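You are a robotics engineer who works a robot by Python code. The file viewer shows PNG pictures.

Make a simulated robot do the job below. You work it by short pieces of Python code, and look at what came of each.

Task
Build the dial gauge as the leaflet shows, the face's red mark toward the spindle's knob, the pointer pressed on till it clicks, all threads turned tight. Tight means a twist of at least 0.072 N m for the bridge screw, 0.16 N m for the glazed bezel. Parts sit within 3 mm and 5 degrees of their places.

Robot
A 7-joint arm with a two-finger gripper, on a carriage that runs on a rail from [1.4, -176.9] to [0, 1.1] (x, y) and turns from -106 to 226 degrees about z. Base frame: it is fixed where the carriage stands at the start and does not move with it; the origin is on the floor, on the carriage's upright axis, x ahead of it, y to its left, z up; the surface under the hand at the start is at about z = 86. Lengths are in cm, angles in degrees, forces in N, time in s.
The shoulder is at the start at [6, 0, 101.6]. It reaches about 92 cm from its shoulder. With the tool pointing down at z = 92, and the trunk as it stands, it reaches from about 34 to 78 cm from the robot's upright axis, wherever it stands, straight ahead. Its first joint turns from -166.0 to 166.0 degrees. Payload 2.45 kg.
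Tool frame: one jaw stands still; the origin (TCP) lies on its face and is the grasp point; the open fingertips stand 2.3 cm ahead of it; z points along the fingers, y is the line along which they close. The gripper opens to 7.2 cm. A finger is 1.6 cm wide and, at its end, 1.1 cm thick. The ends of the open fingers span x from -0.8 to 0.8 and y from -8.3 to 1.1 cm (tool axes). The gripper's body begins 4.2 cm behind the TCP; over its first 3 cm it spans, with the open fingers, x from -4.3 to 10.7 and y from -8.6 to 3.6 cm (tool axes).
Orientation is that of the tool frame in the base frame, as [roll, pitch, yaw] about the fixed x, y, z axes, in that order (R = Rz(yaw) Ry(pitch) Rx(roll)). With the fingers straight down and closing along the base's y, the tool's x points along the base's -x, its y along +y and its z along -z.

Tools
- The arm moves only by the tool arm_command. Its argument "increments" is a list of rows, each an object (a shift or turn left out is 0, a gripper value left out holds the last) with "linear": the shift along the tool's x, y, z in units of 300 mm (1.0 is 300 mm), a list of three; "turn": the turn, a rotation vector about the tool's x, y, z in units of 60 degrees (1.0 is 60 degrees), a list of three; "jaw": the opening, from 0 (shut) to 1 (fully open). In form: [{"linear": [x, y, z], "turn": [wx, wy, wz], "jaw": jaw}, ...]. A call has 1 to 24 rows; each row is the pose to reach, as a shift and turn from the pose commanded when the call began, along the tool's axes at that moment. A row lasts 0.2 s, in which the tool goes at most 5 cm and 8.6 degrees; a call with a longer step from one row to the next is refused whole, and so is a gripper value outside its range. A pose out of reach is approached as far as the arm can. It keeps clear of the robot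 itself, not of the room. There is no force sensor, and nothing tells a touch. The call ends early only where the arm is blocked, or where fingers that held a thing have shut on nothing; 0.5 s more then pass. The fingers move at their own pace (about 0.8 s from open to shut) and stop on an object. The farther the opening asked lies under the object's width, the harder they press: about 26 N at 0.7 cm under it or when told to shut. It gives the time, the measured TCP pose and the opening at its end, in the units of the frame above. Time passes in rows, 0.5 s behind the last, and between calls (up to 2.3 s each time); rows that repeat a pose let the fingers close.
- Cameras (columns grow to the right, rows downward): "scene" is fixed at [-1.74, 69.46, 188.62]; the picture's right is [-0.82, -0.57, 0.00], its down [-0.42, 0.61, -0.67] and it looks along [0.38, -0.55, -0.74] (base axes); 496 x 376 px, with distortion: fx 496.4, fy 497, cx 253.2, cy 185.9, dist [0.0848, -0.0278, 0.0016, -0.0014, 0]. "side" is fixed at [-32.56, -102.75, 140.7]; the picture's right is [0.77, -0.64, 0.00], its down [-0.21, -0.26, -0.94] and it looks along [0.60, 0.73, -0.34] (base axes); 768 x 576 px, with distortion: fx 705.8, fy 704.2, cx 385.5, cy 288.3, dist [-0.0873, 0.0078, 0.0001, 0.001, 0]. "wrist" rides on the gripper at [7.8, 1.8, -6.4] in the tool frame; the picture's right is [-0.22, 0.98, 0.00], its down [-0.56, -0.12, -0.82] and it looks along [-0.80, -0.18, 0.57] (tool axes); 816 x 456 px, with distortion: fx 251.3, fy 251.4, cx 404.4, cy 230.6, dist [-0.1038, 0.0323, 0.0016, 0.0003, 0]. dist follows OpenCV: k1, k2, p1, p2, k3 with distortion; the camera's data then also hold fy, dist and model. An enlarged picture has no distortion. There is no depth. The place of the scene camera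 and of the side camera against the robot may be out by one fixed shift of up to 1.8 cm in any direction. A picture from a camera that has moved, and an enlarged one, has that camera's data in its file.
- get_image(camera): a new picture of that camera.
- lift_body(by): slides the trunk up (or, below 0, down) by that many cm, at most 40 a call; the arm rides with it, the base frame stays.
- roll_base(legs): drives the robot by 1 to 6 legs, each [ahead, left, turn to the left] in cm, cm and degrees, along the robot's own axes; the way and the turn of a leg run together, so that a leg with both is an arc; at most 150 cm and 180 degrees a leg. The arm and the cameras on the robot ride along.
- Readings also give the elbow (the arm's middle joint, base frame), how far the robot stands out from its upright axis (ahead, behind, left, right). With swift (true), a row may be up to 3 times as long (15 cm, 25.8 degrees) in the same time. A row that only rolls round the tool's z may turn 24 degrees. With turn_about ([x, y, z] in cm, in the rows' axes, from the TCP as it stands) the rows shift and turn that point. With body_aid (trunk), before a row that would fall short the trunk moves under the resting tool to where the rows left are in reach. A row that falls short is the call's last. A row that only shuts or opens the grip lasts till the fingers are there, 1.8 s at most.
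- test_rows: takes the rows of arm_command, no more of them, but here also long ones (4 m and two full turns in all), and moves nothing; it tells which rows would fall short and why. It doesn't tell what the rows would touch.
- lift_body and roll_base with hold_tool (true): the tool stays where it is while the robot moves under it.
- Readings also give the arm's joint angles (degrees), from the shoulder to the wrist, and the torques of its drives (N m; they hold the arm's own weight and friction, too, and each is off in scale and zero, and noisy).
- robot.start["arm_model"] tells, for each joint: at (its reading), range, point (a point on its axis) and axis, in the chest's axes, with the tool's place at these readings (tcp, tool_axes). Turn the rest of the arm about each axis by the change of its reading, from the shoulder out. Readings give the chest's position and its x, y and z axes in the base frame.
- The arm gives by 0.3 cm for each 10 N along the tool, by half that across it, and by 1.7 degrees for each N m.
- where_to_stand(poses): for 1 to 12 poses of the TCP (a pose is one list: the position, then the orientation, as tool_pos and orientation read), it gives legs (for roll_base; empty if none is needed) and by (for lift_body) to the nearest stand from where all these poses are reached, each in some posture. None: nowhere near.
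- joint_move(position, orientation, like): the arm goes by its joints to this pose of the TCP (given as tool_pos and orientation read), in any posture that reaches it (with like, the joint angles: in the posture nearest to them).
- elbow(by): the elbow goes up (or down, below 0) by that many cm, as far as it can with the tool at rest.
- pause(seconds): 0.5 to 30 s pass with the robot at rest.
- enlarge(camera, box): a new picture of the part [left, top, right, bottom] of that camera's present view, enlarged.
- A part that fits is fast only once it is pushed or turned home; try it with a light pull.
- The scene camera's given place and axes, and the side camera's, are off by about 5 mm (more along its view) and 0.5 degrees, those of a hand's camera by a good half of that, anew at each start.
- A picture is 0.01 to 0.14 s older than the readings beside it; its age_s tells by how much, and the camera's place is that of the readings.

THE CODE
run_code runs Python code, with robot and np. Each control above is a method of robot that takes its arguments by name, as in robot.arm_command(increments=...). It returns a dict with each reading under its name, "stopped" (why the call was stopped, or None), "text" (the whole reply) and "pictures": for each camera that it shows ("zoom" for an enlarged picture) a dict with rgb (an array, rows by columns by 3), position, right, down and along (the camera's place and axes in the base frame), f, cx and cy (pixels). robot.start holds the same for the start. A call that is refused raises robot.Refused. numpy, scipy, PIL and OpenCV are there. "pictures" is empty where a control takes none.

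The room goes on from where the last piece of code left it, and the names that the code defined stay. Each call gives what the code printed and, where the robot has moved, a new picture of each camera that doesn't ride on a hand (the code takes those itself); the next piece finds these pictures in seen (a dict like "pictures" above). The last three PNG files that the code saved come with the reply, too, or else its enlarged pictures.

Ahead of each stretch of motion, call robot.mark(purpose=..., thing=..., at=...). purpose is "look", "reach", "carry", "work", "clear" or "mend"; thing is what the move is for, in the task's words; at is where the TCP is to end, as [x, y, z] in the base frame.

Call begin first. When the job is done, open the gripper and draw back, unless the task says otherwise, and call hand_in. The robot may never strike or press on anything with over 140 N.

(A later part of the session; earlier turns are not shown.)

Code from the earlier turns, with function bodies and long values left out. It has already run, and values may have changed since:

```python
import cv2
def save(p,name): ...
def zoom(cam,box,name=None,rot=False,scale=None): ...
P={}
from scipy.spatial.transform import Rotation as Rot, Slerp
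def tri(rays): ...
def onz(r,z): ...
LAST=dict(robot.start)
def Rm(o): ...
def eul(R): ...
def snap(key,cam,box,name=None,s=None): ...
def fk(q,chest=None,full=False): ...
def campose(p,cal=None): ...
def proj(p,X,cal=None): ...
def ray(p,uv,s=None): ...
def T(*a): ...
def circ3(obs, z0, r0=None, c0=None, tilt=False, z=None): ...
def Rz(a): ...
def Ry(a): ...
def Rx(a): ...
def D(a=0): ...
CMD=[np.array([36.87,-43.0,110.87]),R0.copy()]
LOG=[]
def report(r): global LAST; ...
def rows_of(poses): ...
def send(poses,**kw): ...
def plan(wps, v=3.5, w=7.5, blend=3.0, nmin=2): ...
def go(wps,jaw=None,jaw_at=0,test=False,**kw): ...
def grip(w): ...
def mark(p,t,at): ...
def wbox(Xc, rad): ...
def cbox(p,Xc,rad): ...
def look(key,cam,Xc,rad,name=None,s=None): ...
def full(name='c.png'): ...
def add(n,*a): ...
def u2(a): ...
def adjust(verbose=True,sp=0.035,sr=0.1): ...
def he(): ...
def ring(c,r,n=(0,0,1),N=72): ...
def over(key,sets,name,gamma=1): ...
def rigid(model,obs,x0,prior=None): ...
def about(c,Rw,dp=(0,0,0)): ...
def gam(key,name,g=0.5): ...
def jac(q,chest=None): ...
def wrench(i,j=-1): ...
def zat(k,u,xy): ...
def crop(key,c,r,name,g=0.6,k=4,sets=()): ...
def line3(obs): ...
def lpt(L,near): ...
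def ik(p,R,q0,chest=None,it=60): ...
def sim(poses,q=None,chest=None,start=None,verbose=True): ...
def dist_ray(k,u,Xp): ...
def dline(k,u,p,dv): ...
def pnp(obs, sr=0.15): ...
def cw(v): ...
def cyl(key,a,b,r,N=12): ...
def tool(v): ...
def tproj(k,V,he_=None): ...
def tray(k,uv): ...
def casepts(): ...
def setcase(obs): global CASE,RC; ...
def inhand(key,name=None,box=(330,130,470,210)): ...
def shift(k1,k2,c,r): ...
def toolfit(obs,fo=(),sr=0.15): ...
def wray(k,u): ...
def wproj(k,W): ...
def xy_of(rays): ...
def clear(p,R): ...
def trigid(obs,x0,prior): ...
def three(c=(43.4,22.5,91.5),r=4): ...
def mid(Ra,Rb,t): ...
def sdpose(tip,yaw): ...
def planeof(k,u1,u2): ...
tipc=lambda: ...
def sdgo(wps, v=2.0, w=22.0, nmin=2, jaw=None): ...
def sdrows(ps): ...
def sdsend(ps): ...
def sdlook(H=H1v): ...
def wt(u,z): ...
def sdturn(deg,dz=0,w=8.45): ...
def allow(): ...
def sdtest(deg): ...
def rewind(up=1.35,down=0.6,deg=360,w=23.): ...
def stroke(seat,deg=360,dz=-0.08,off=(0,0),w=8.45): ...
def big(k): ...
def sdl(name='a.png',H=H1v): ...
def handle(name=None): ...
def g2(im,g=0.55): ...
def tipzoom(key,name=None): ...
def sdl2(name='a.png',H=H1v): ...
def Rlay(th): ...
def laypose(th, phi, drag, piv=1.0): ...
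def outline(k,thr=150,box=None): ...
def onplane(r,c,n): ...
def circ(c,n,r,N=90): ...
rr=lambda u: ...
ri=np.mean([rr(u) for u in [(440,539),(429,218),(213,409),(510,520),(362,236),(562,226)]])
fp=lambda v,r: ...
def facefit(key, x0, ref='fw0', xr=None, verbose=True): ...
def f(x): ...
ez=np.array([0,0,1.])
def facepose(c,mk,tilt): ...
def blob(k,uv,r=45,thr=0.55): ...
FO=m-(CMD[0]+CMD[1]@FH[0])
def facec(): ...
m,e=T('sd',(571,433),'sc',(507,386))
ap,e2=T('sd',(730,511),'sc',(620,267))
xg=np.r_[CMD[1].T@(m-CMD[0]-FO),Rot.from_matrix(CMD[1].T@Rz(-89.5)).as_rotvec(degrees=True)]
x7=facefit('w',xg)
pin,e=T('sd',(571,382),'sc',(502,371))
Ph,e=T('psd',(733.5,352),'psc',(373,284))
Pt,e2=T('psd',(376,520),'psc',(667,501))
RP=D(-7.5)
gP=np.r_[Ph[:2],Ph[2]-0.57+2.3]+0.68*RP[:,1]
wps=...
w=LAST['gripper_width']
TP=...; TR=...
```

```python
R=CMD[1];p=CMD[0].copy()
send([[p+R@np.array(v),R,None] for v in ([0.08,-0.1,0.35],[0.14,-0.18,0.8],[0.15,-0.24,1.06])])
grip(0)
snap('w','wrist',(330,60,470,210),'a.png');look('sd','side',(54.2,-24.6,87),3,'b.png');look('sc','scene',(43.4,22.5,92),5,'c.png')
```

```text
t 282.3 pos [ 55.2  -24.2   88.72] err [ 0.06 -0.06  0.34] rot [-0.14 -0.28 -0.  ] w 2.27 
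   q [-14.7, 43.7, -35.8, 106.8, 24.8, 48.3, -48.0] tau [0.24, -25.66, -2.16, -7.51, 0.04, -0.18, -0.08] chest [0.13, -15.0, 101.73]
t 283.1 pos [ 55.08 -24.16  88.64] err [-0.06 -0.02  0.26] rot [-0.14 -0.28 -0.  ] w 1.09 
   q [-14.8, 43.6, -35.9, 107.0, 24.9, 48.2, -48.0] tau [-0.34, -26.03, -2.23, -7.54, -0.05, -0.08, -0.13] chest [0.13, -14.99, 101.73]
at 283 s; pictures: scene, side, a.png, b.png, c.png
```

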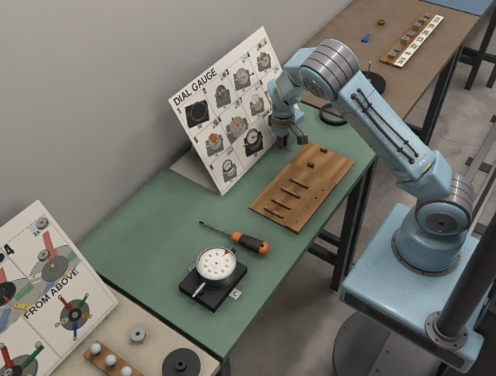

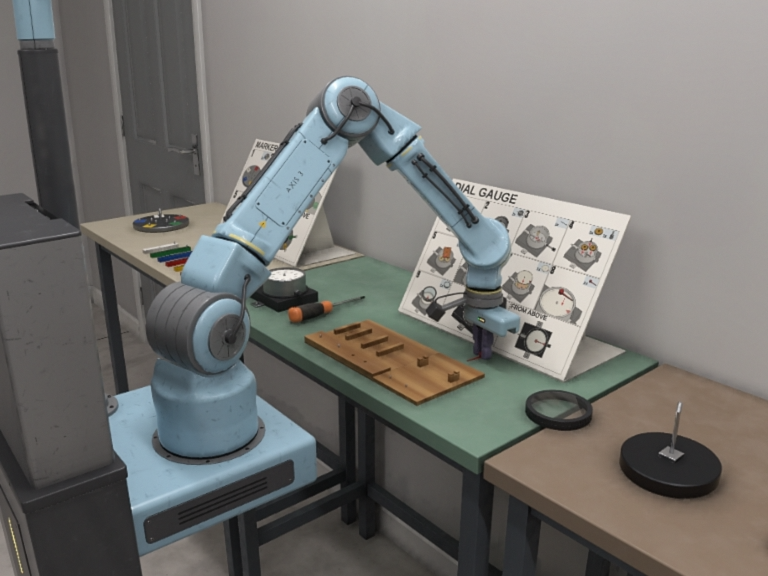

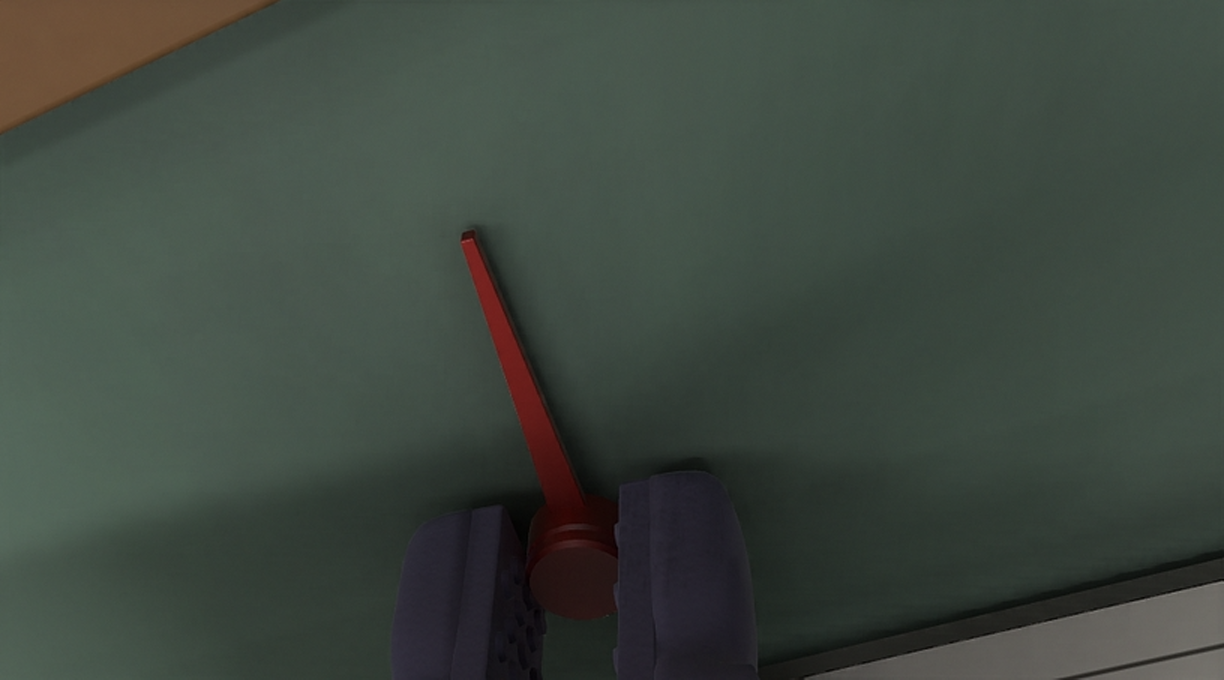

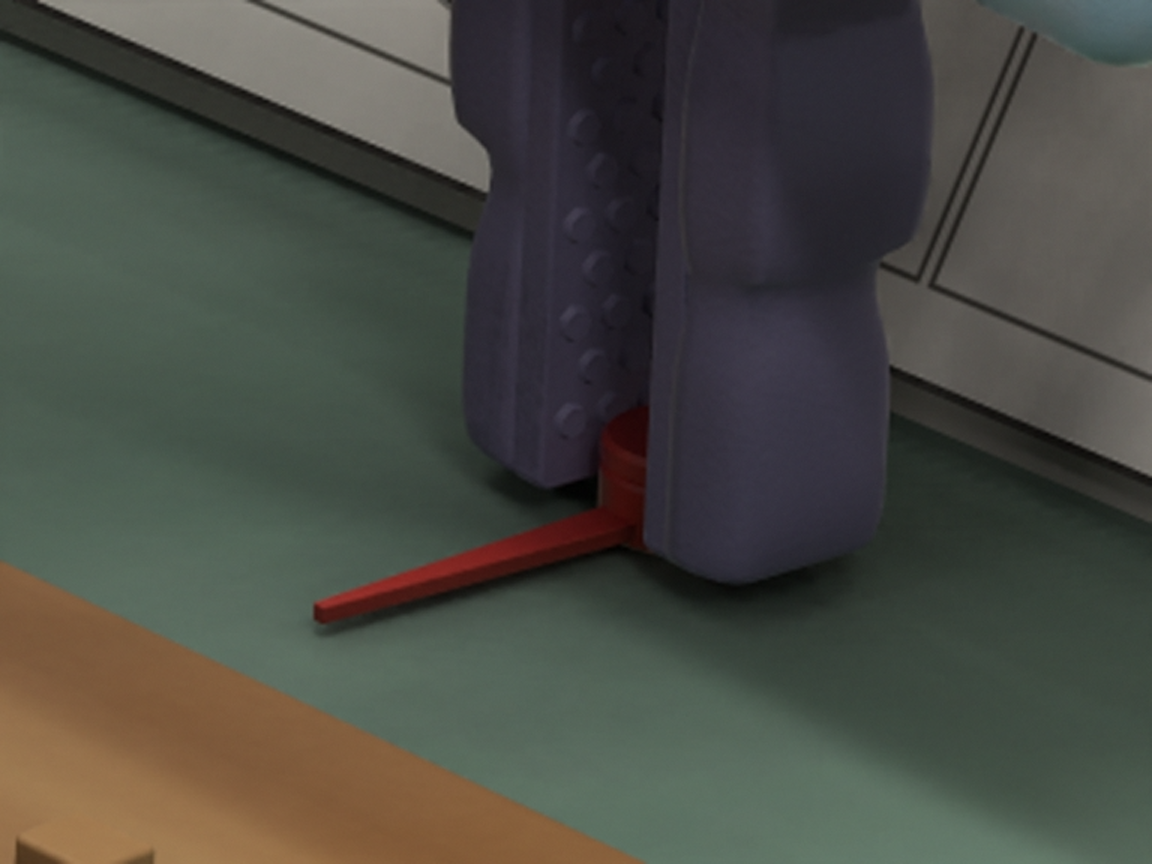

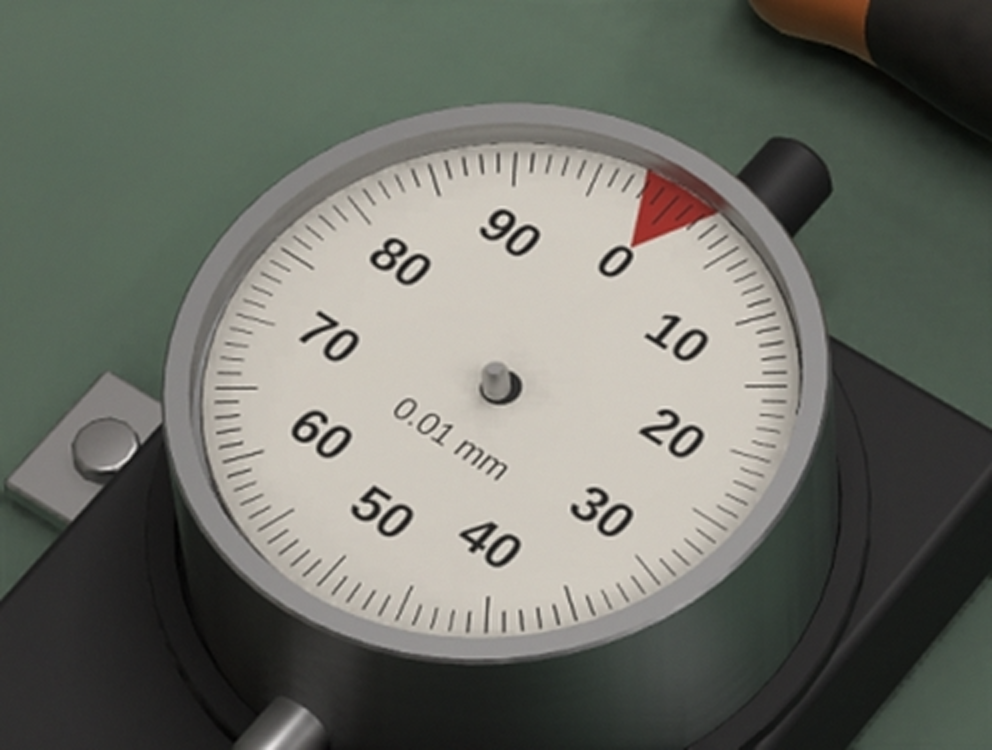

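```python
print(onz(ray('sd',(320,603)),Pt[2]))
for z in (1.65,1.75,1.85): print(wt((578,584),z),wt((469,240),z+0.555))
hT=wt((578,584),1.76);nT=wt((469,240),1.76+0.555);ang=np.degrees(np.arctan2(*(nT-hT)[1::-1]));print(hT,nT,ang,np.linalg.norm((nT-hT)[:2]))
P['pw0']=P['w']
# needle direction in the world = 180+yaw-ang
yawP=-90.6+360-180+ang;RPp=D(yawP);print(yawP,RPp@(nT-hT))
def ppose(top): return (np.array(top)-RPp@hT,RPp)
hov=ppose(np.r_[pin[:2],92.19+0.75+0.45])
wps=[(CMD[0]+[-0.6,0,2.2],CMD[1]),(np.array([50.,-14,95]),D(10)),(hov[0]+[0.2,-2,2.2],D(yawP-4)),hov]
print(min(min(clear(p,R).values()) for p,R,_ in plan(wps)));sim(wps)
mark('carry','pointer',ppose(np.r_[pin[:2],92.5])[0])
go(wps,v=4.0,w=8.4,blend=2)
snap('w','wrist',(330,60,470,210),'a.png');look('sd','side',(43.4,22.5,92.4),3,'b.png');look('sc','scene',(43.4,22.0,92.4),3,'c.png')
```

```text
[ 51.754 -24.191  86.159]
[ 0.065 -0.542  1.65 ] [ 3.561 -0.538  2.205]
[-0.032 -0.571  1.75 ] [ 3.511 -0.565  2.305]
[-0.129 -0.6    1.85 ] [ 3.461 -0.592  2.405]
[-0.042 -0.574  1.76 ] [ 3.506 -0.568  2.315] 0.09552475727839886 3.547378145548284
89.49552475727837 [-0.037 -3.547 -0.555]
2.6
[ 54.543 -24.142  90.585] [-16.  41. -37. 108.  22.  50. -48.] elbow [ 35.  -9. 130.] wrist [ 55. -24. 109.] 
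[ 50. -14.  95.] [-30.  31. -37. 117.  15.  48. -48.] elbow [ 27.  -5. 135.] wrist [ 50. -14. 113.] 
[43.004 20.492 97.35 ] [-55.  32. -16. 100.  -4.  57. -67.] elbow [ 21.   5. 134.] wrist [ 43.  20. 116.] 
[42.804 22.492 95.15 ] [-56.  36. -15.  99.  -3.  55. -68.] elbow [ 22.   6. 133.] wrist [ 43.  22. 113.] 
t 286.8 pos [42.64 22.65 95.29] err [-0.16  0.16  0.14] rot [-0.2 -0.3  0.3] w 1.09 
   q [-55.5, 35.4, -13.4, 98.6, -4.5, 55.1, -67.0] tau [-0.21, -26.6, -0.72, -9.46, 0.11, -0.21, -0.12] chest [0.11, -15.01, 101.69]
at 287 s; pictures: scene, side, a.png, b.png, c.png
```

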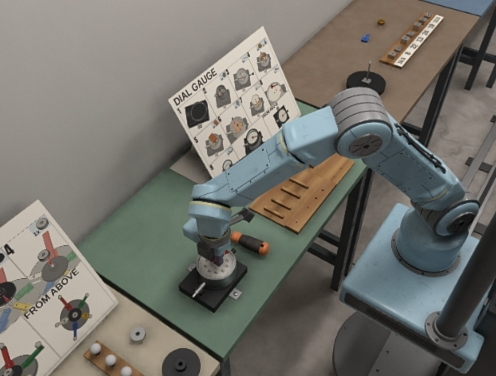

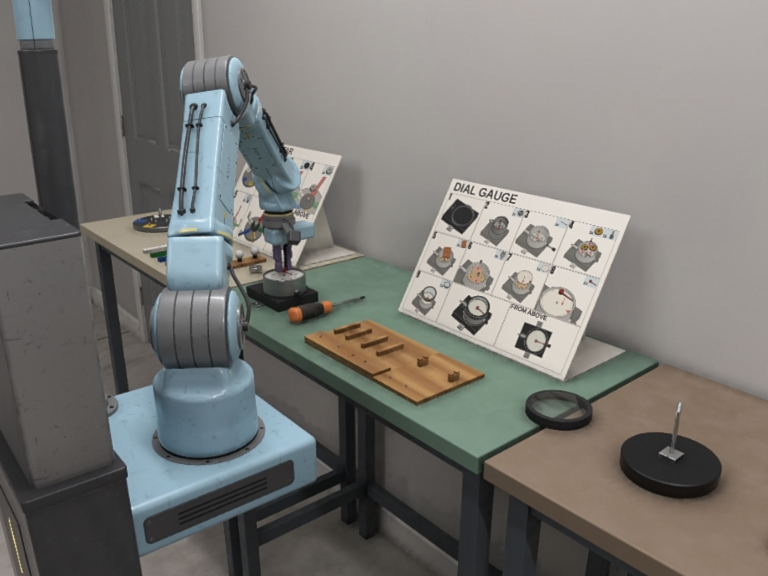

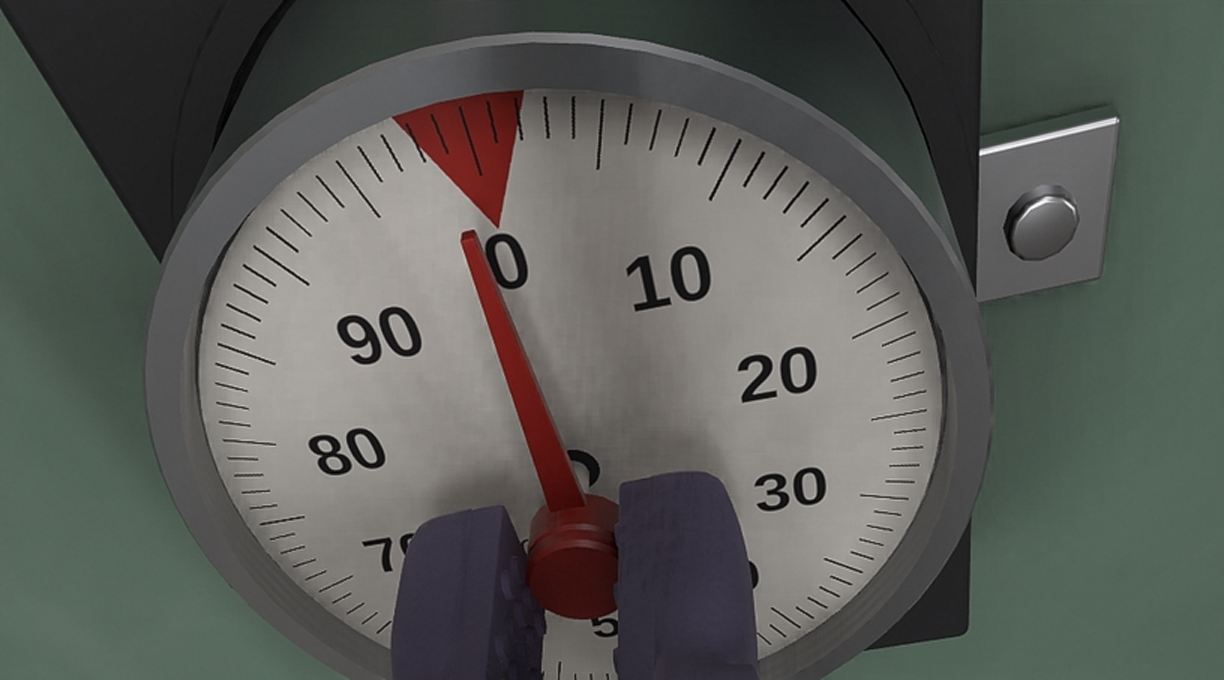

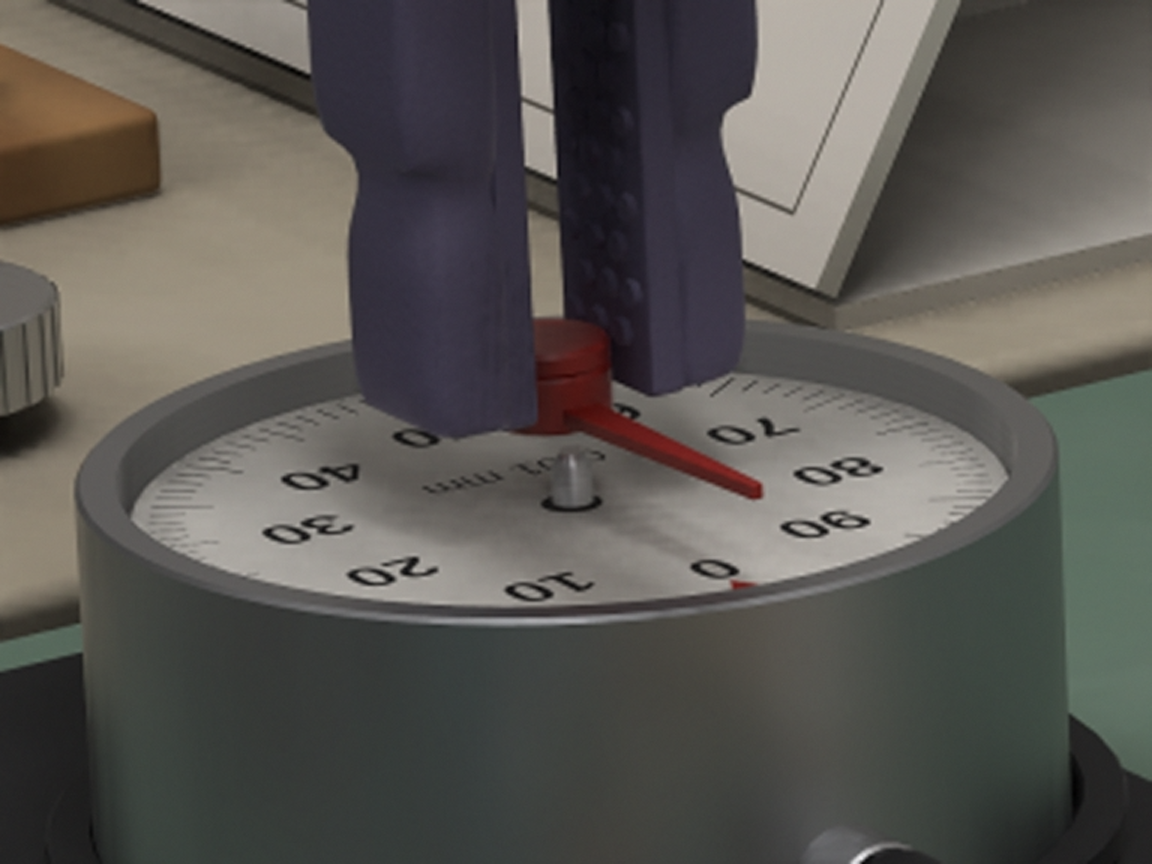

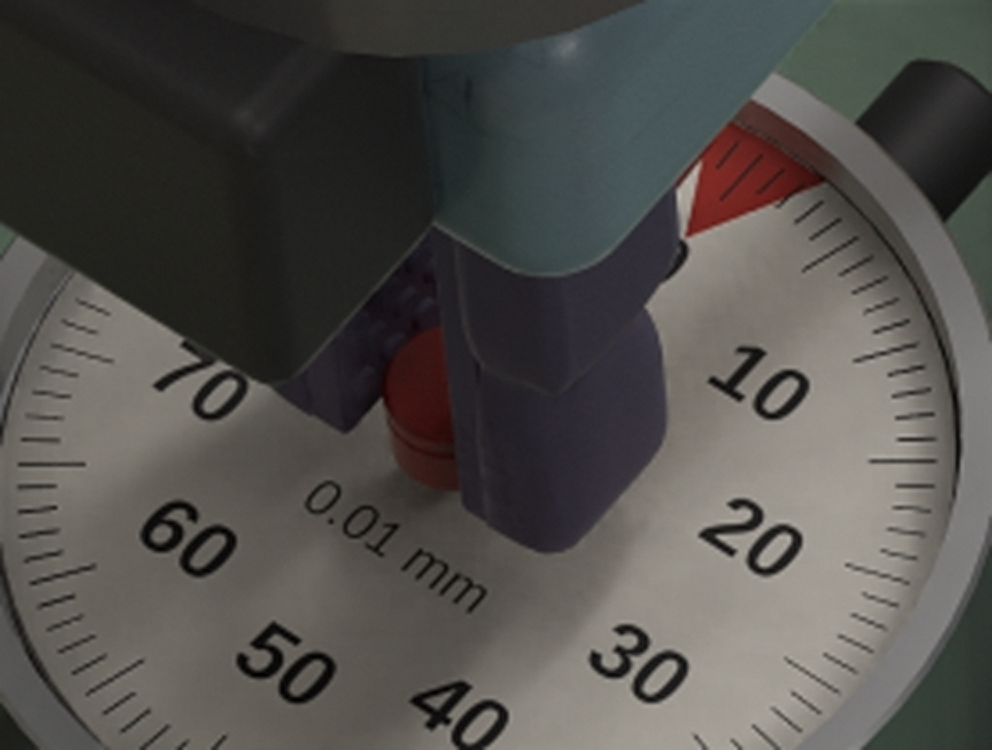

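```python
pin,e=T('sd',(571,452),'csc',(499,342.5));pin=np.array([43.378,22.528,92.193])
m,e=T('sd',(547.5,338),'sc',(456,381));print('hub top',m,e,pin-m)
I={0:(480,175),5:(598,169),10:(711,200),15:(798,260),20:(853,338),25:(872,419),30:(861,495),35:(825,560),95:(379,217),90:(309,284),85:(275,364),80:(275,444),75:(305,518)}
x0=np.r_[CMD[1].T@(np.array([43.339,22.482,91.715])-CMD[0]),Rot.from_matrix(CMD[1].T@Rz(-91.3)).as_rotvec(degrees=True)]
xp=trigid([(fp(v,ri),'w',u) for v,u in I.items()],x0,[.3,.3,.3,1,1,1]);M=Rot.from_rotvec(xp[3:],degrees=True).as_matrix();print(M.round(3))
pinT=xp[:3]+CMD[1].T@(pin-[43.339,22.482,91.715]);print('pinion in tool',pinT,'hub',hT,'move',CMD[1]@(pinT-hT))
P['pw1']=P['w']
over('sd',[circ(m,ez,0.595,30),circ(m-0.75*ez,ez,0.595,30)],'b.png')
```

```text
hub top [43.273 22.709 93.281] [0.013, 0.013] [ 0.105 -0.181 -1.088]
in hand [  0.094  -0.623   3.453 179.829   1.226   0.74 ] [ 0.7 -0.1 -0.3 -0.3 -1.3 -0.3  0.4  0.5  0.3  0.1  0.6  0.5 -0.1  0.1  0.  -1.1  0.4 -0.2 -0.1  0.4 -0.1  0.4  0.4  0.7 -1.1 -1.1]
[[ 1.     0.014  0.008]
 [ 0.014 -1.    -0.003]
 [ 0.008  0.003 -1.   ]]
pinion in tool [ 0.048 -0.661  2.975] hub [-0.042 -0.574  1.76 ] move [ 0.087 -0.09  -1.215]
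at 287 s; pictures: b.png
```

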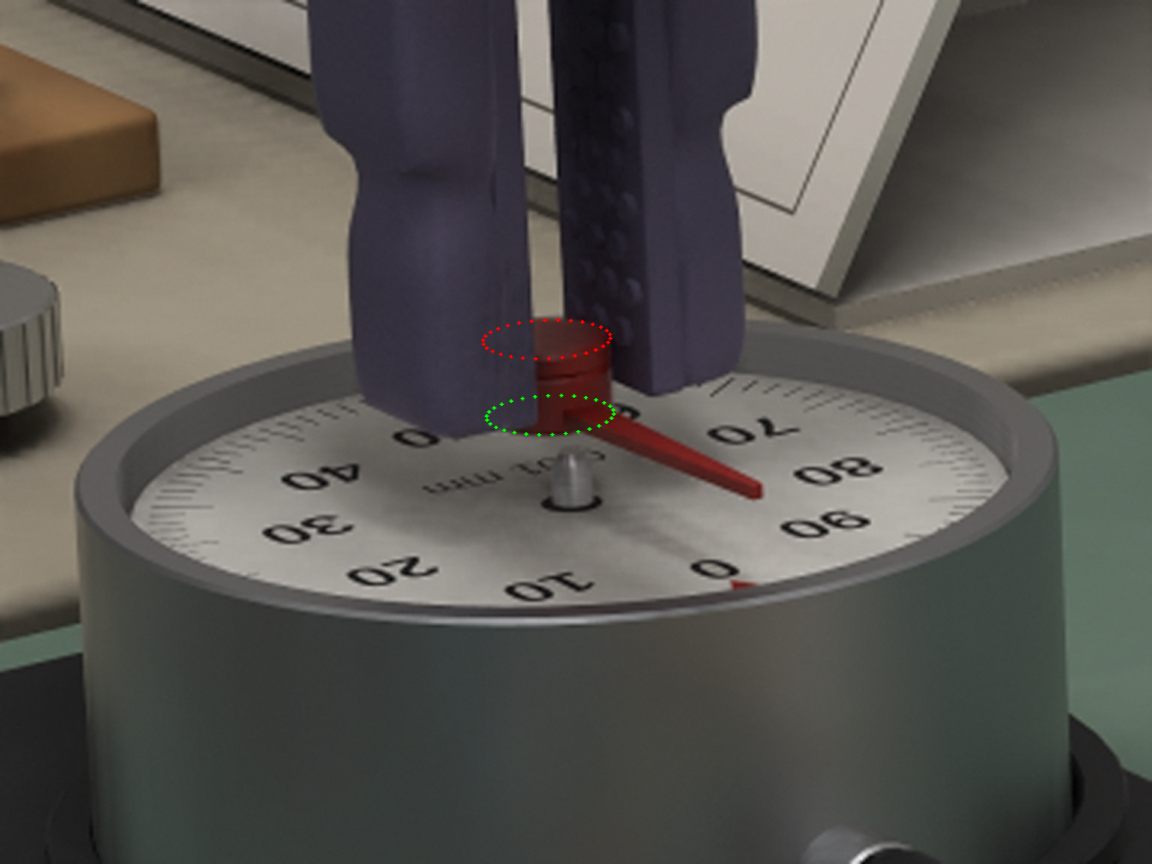

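```python
R=CMD[1];p=CMD[0].copy()
send([[p+np.array(v),R,None] for v in ([0.04,-0.08,-0.1],[0.05,-0.11,-0.24])])
def plook():
    snap('w','wrist',(330,60,470,210));look('sd','side',(43.4,22.5,92.4),3,'b.png');look('sc','scene',(43.4,22.0,92.4),3,'c.png')
plook()
```

```text
t 287.4 pos [42.79 22.4  94.87] err [-0.06  0.02 -0.04] rot [-0.3 -0.2  0.1] w 1.09 
   q [-55.2, 35.6, -13.4, 98.9, -4.2, 54.6, -67.1] tau [-0.23, -26.52, 0.31, -9.8, 0.08, -0.14, -0.05] chest [0.13, -14.99, 101.69]
at 287 s; pictures: scene, side, b.png, c.png
```

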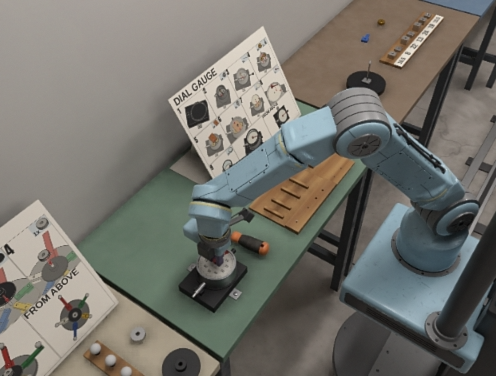

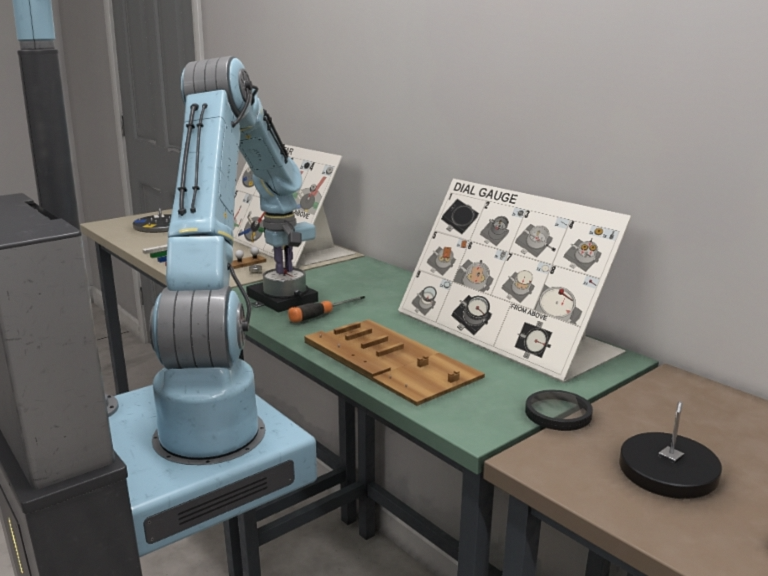

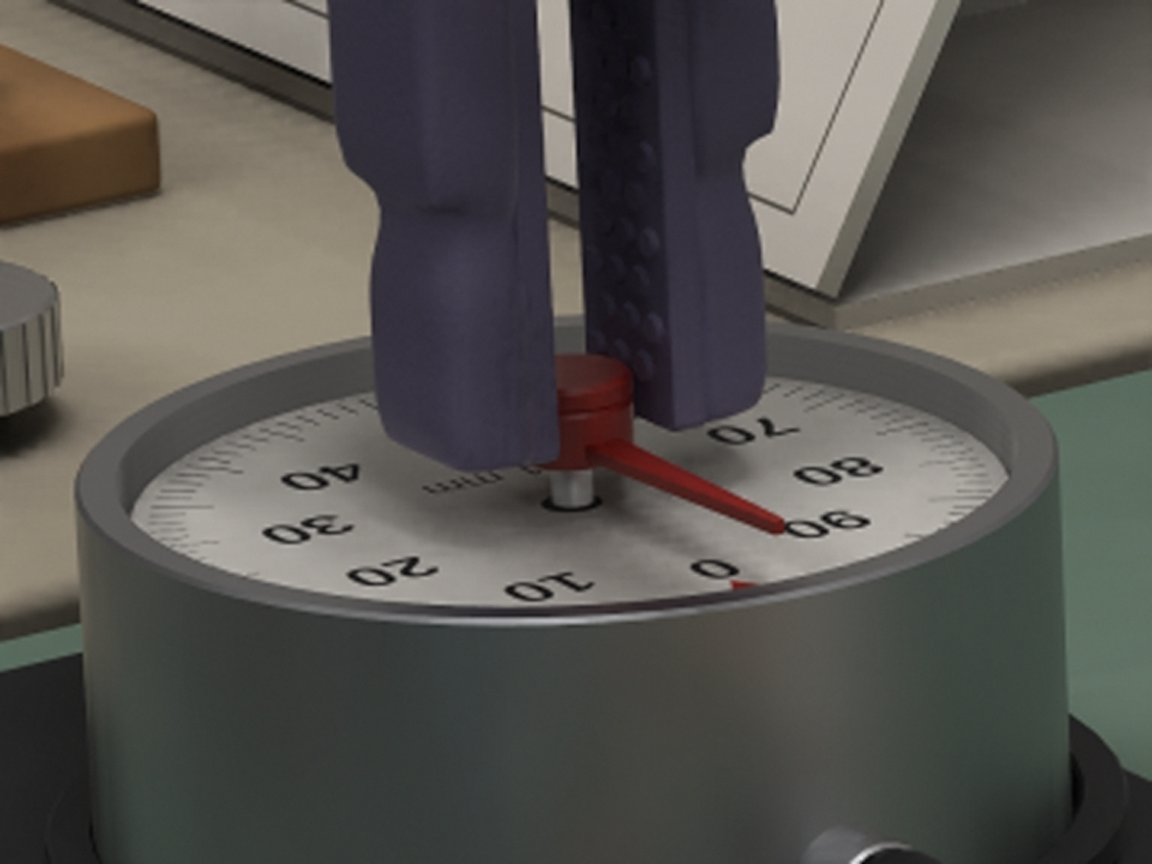

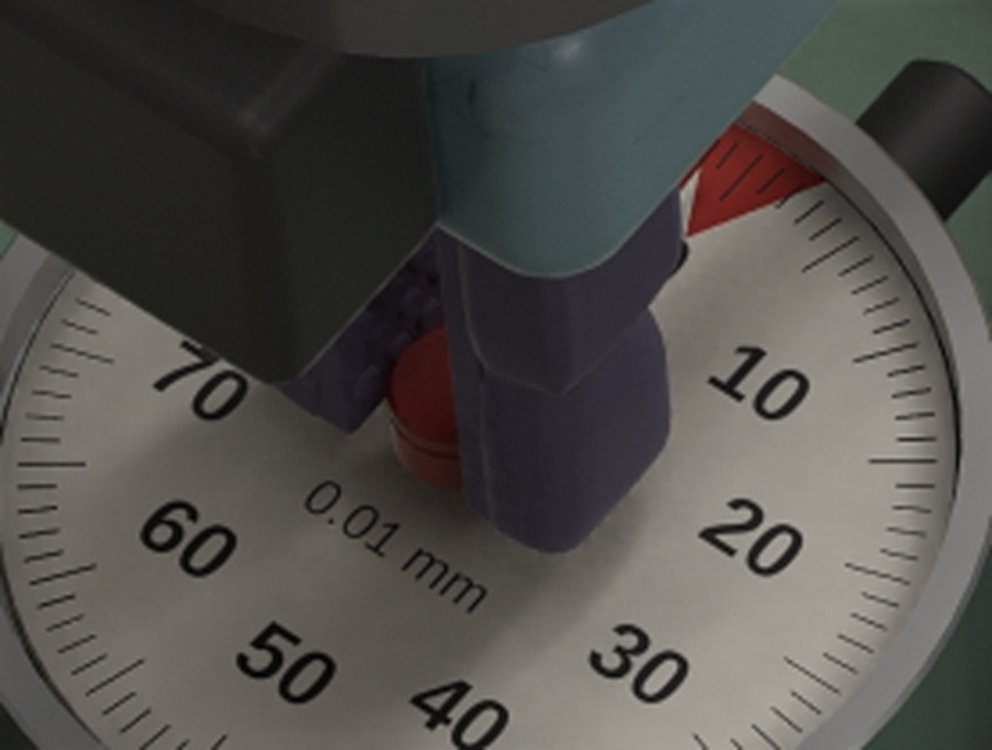

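```python
m,e=T('sd',(569.5,374),'sc',(460,381));print('hub top',m,e,pin-m)
R=CMD[1];pP=CMD[0].copy();i0=len(LOG)-1
mark('work','pointer',pP+[0,0,-0.9])
send([[pP+np.array([0,0.005,z]),R,None] for z in (-0.15,-0.35,-0.55,-0.75,-0.9)])
print(wrench(i0));plook();save(big('w'),'a.png')
```

```text
hub top [43.392 22.528 92.951] [0.006, 0.006] [-0.014  0.    -0.758]
t 288.7 pos [42.73 22.52 94.4 ] err [-0.12  0.13  0.39] rot [-0.1 -0.3  0.1] w 1.09 
   q [-56.2, 36.2, -14.8, 99.1, -2.5, 53.8, -68.1] tau [-0.65, -19.35, -0.31, -6.01, -0.1, -0.47, -0.02] chest [0.07, -15.04, 101.71]
[ 0.28  2.22 14.35 -0.32  0.54  0.04]
at 289 s; pictures: scene, side, b.png, c.png, a.png
```

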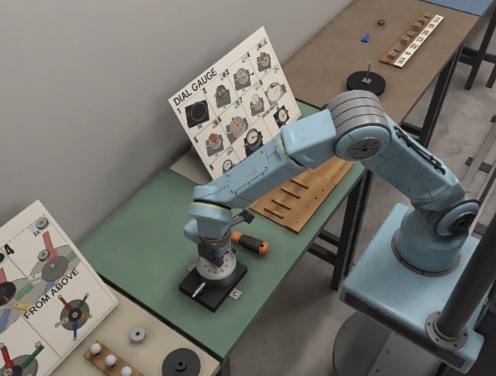

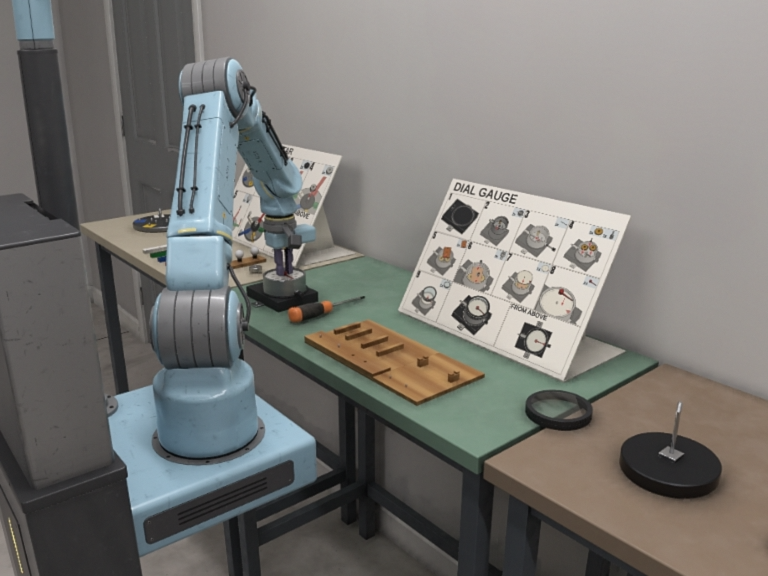

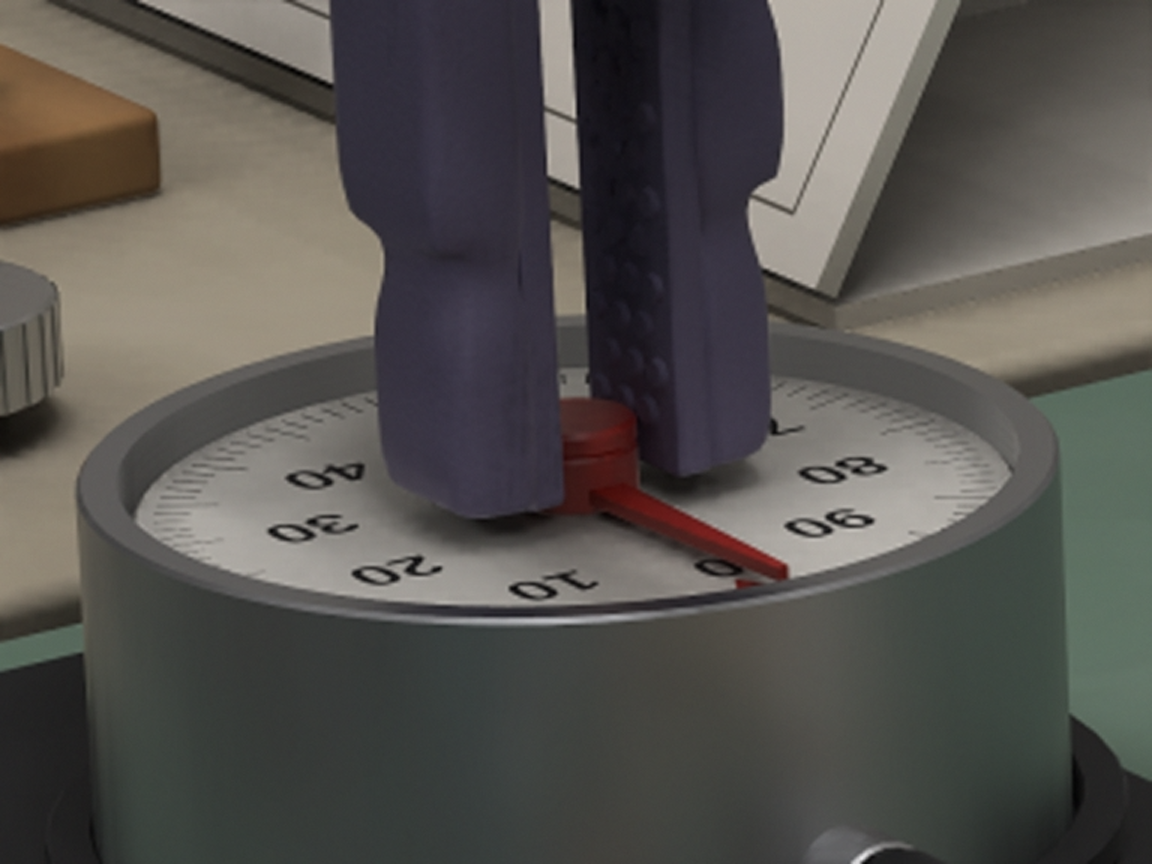

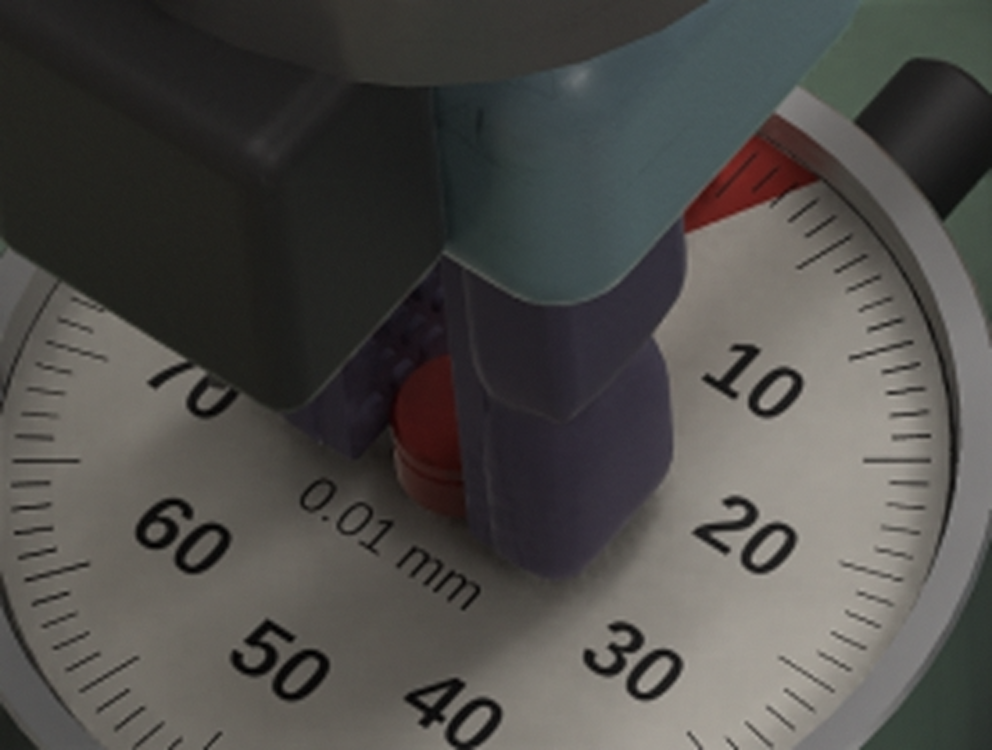

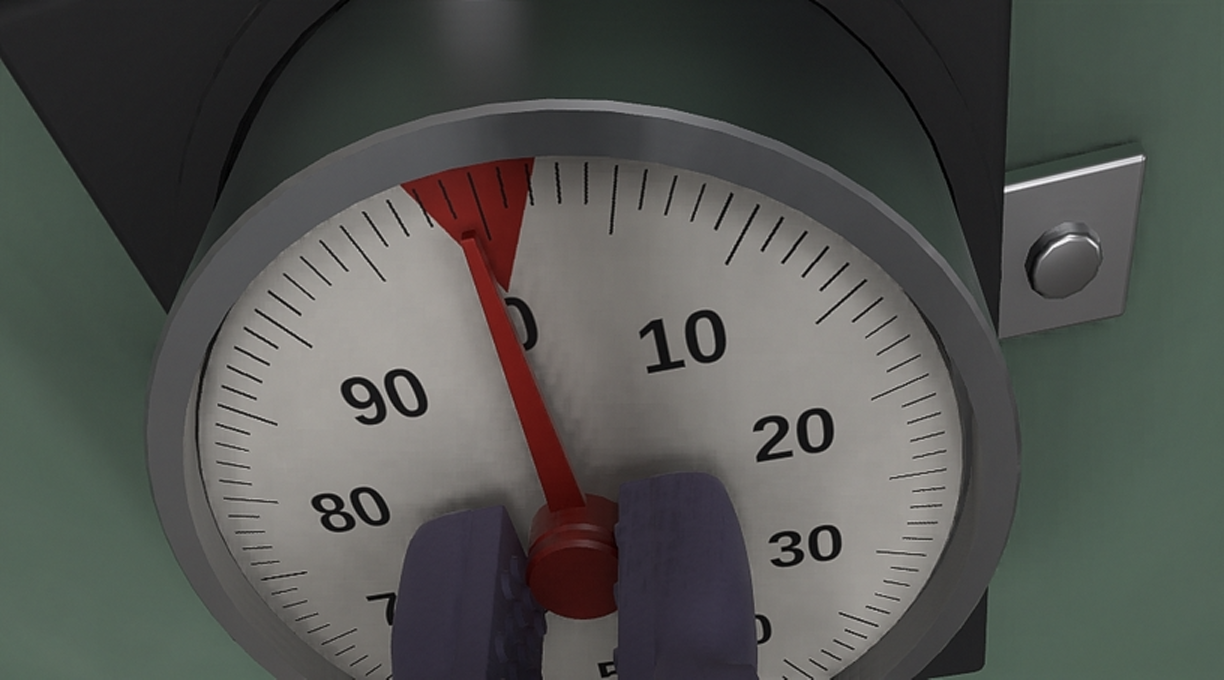

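```python
P['sd_a']=P['sd']
send([[pP+np.array([0,0.005,z]),R,None] for z in (-1.08,-1.25)])
print(wrench(i0));look('sd_b','side',(43.4,22.5,92.4),3)
mark('work','pointer',pP+[0,0,-0.2])
send([[pP+np.array([0,0.005,z]),R,None] for z in (-0.85,-0.45,-0.3,-0.2)])
print(wrench(i0));plook()
save(np.vstack([big(k)[330:660,300:1100] for k in ('sd_a','sd_b','sd')]),'a.png')
```

```text
t 289.2 pos [42.74 22.51 94.4 ] err [-0.11  0.12  0.74] rot [-0.  -0.3  0.1] w 1.09 
   q [-56.1, 36.2, -14.7, 99.1, -2.4, 53.7, -68.1] tau [0.87, -15.5, -0.21, -3.58, -0.2, -0.48, -0.13] chest [0.11, -15.17, 101.71]
[-0.11  4.69 22.26 -0.74  0.42 -0.08]
t 290.2 pos [42.77 22.42 94.52] err [-0.08  0.03 -0.19] rot [-0.2  0.   0.1] w 1.09 
   q [-56.1, 36.0, -14.7, 99.0, -2.9, 54.3, -68.1] tau [0.0, -28.34, -0.69, -11.15, -0.18, -0.05, -0.12] chest [0.25, -15.03, 101.67]
[-2.51 -0.68 -4.69  0.5  -0.46 -0.06]
at 290 s; pictures: scene, side, b.png, c.png, a.png
```

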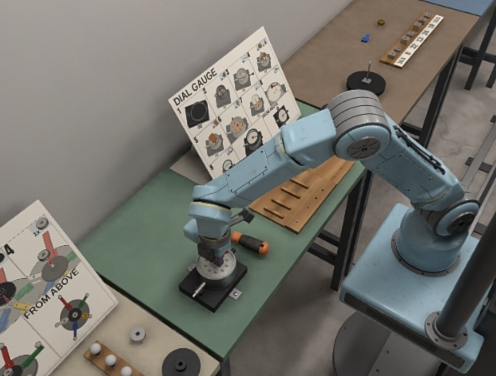

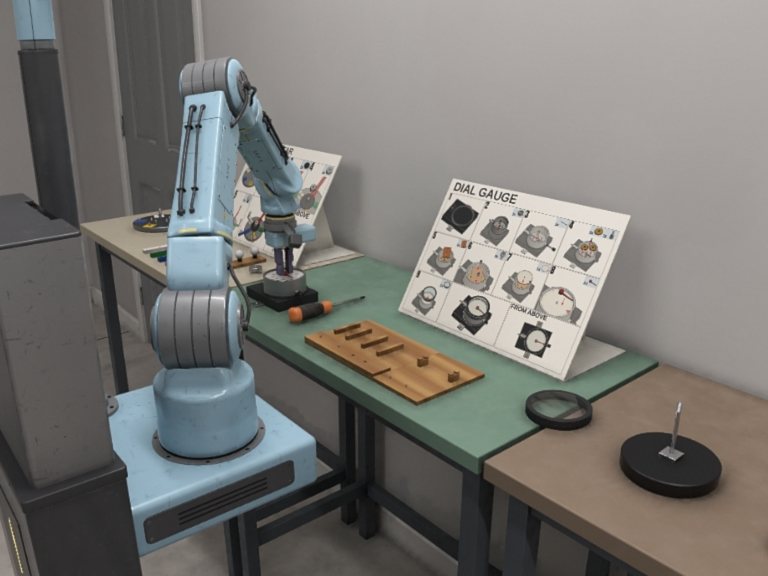

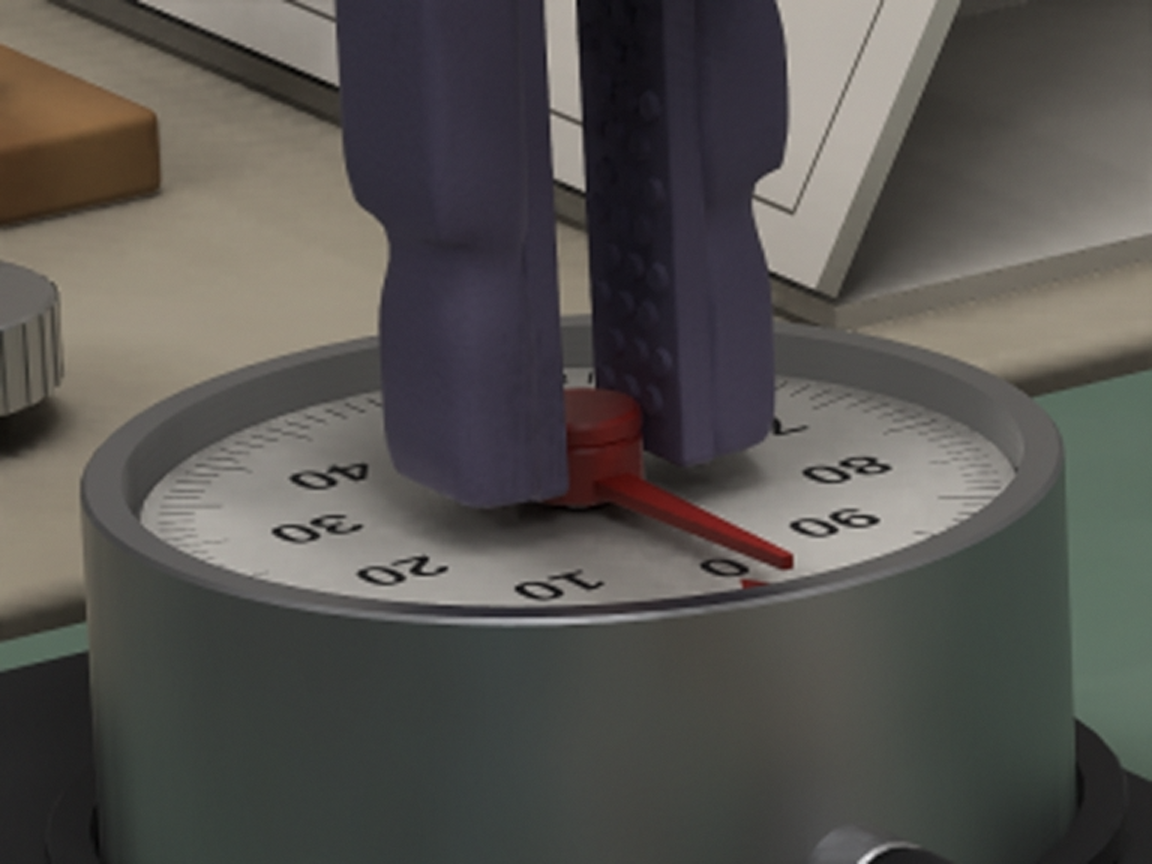

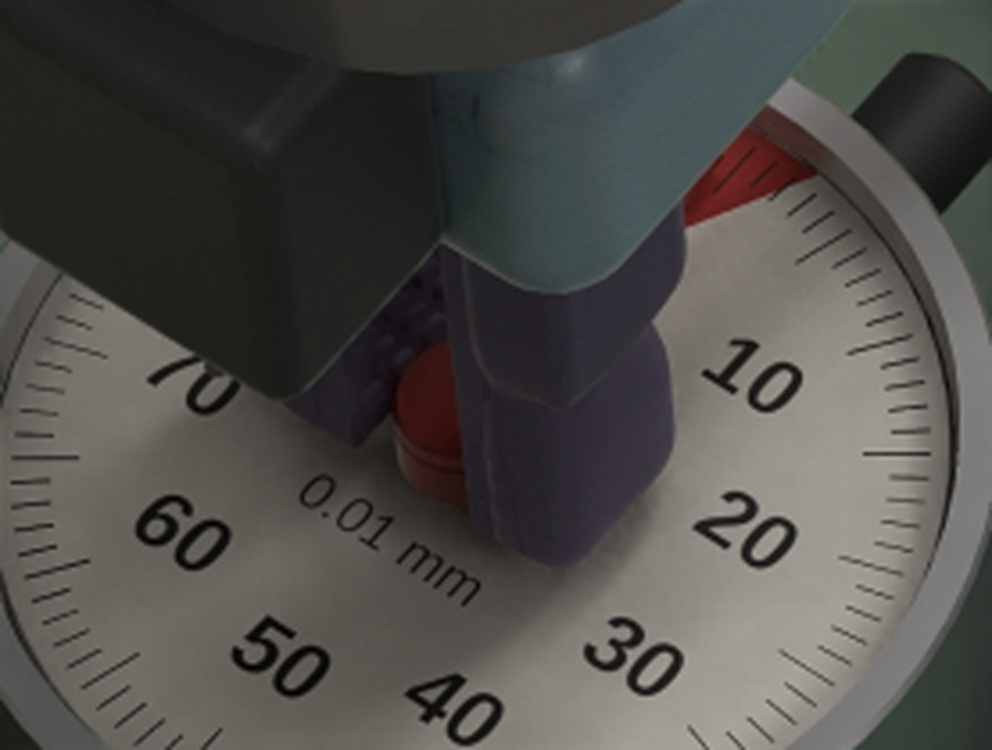

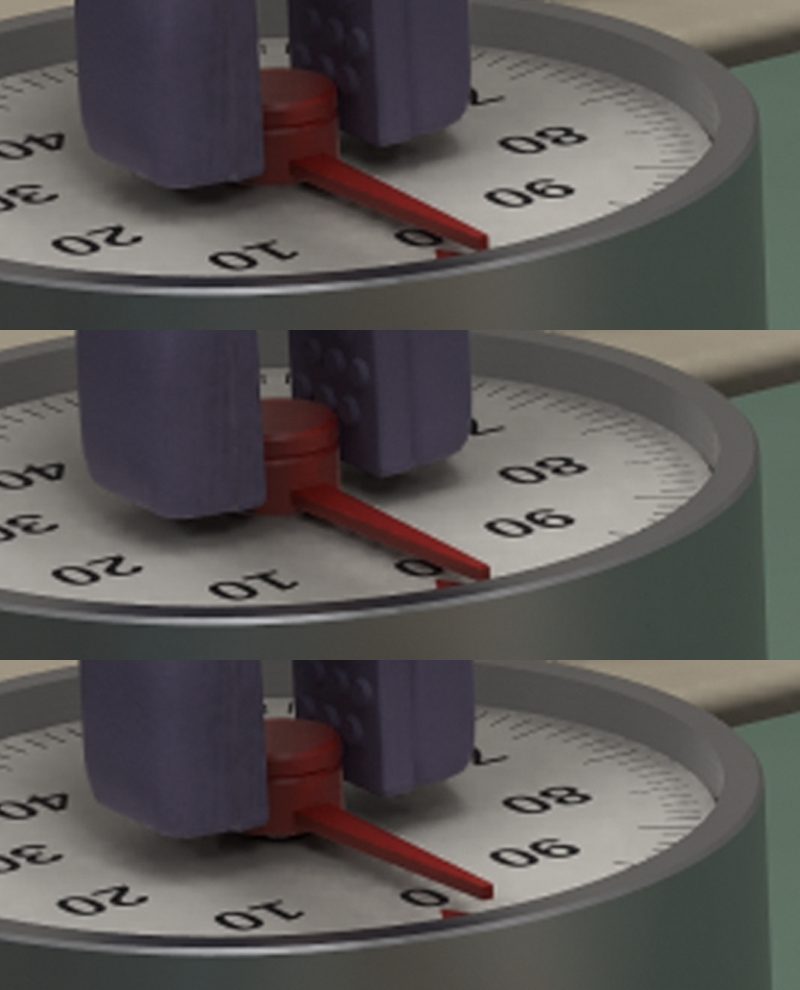

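```python
def shift(k1,k2,box):
    a,b=[big(k)[box[1]:box[3],box[0]:box[2]].mean(2).astype(np.float32) for k in (k1,k2)]
    (dx,dy),_=cv2.phaseCorrelate(a.copy(),b.copy(),cv2.createHanningWindow(a.shape[::-1],cv2.CV_32F))
    W=np.array([[1,0,dx],[0,1,dy]],np.float32);_,W=cv2.findTransformECC(a,b,W,cv2.MOTION_TRANSLATION);return W[:,2].round(1)
P['sd_c']=P['sd']
send([[pP+np.array([0,0.005,z]),R,None] for z in (-0.05,)])
print(wrench(i0));plook()
for k in ('sd_c','sd'): print(k,'needle',shift('sd_b',k,(600,380,800,520)),'case',shift('sd_b',k,(60,380,350,620)),shift('sd_b',k,(850,350,1100,600)))
```

```text
t 290.7 pos [42.75 22.27 94.66] err [-0.1  -0.12 -0.2 ] rot [-0.2  0.   0.1] w 1.09 
   q [-56.1, 35.8, -14.7, 99.0, -3.1, 54.6, -68.1] tau [-0.04, -29.01, -0.41, -10.94, 0.03, -0.21, -0.08] chest [0.25, -15.04, 101.69]
[-0.31  0.94 -4.7  -0.17  0.02 -0.03]
sd_c needle [ 3.2 -5.6] case [4.1 0.2] [ 4.3 -0.3]
sd needle [  3.4 -23.2] case [  5.5 -17.7] [  5.  -19.2]
at 291 s; pictures: scene, side, b.png, c.png
```

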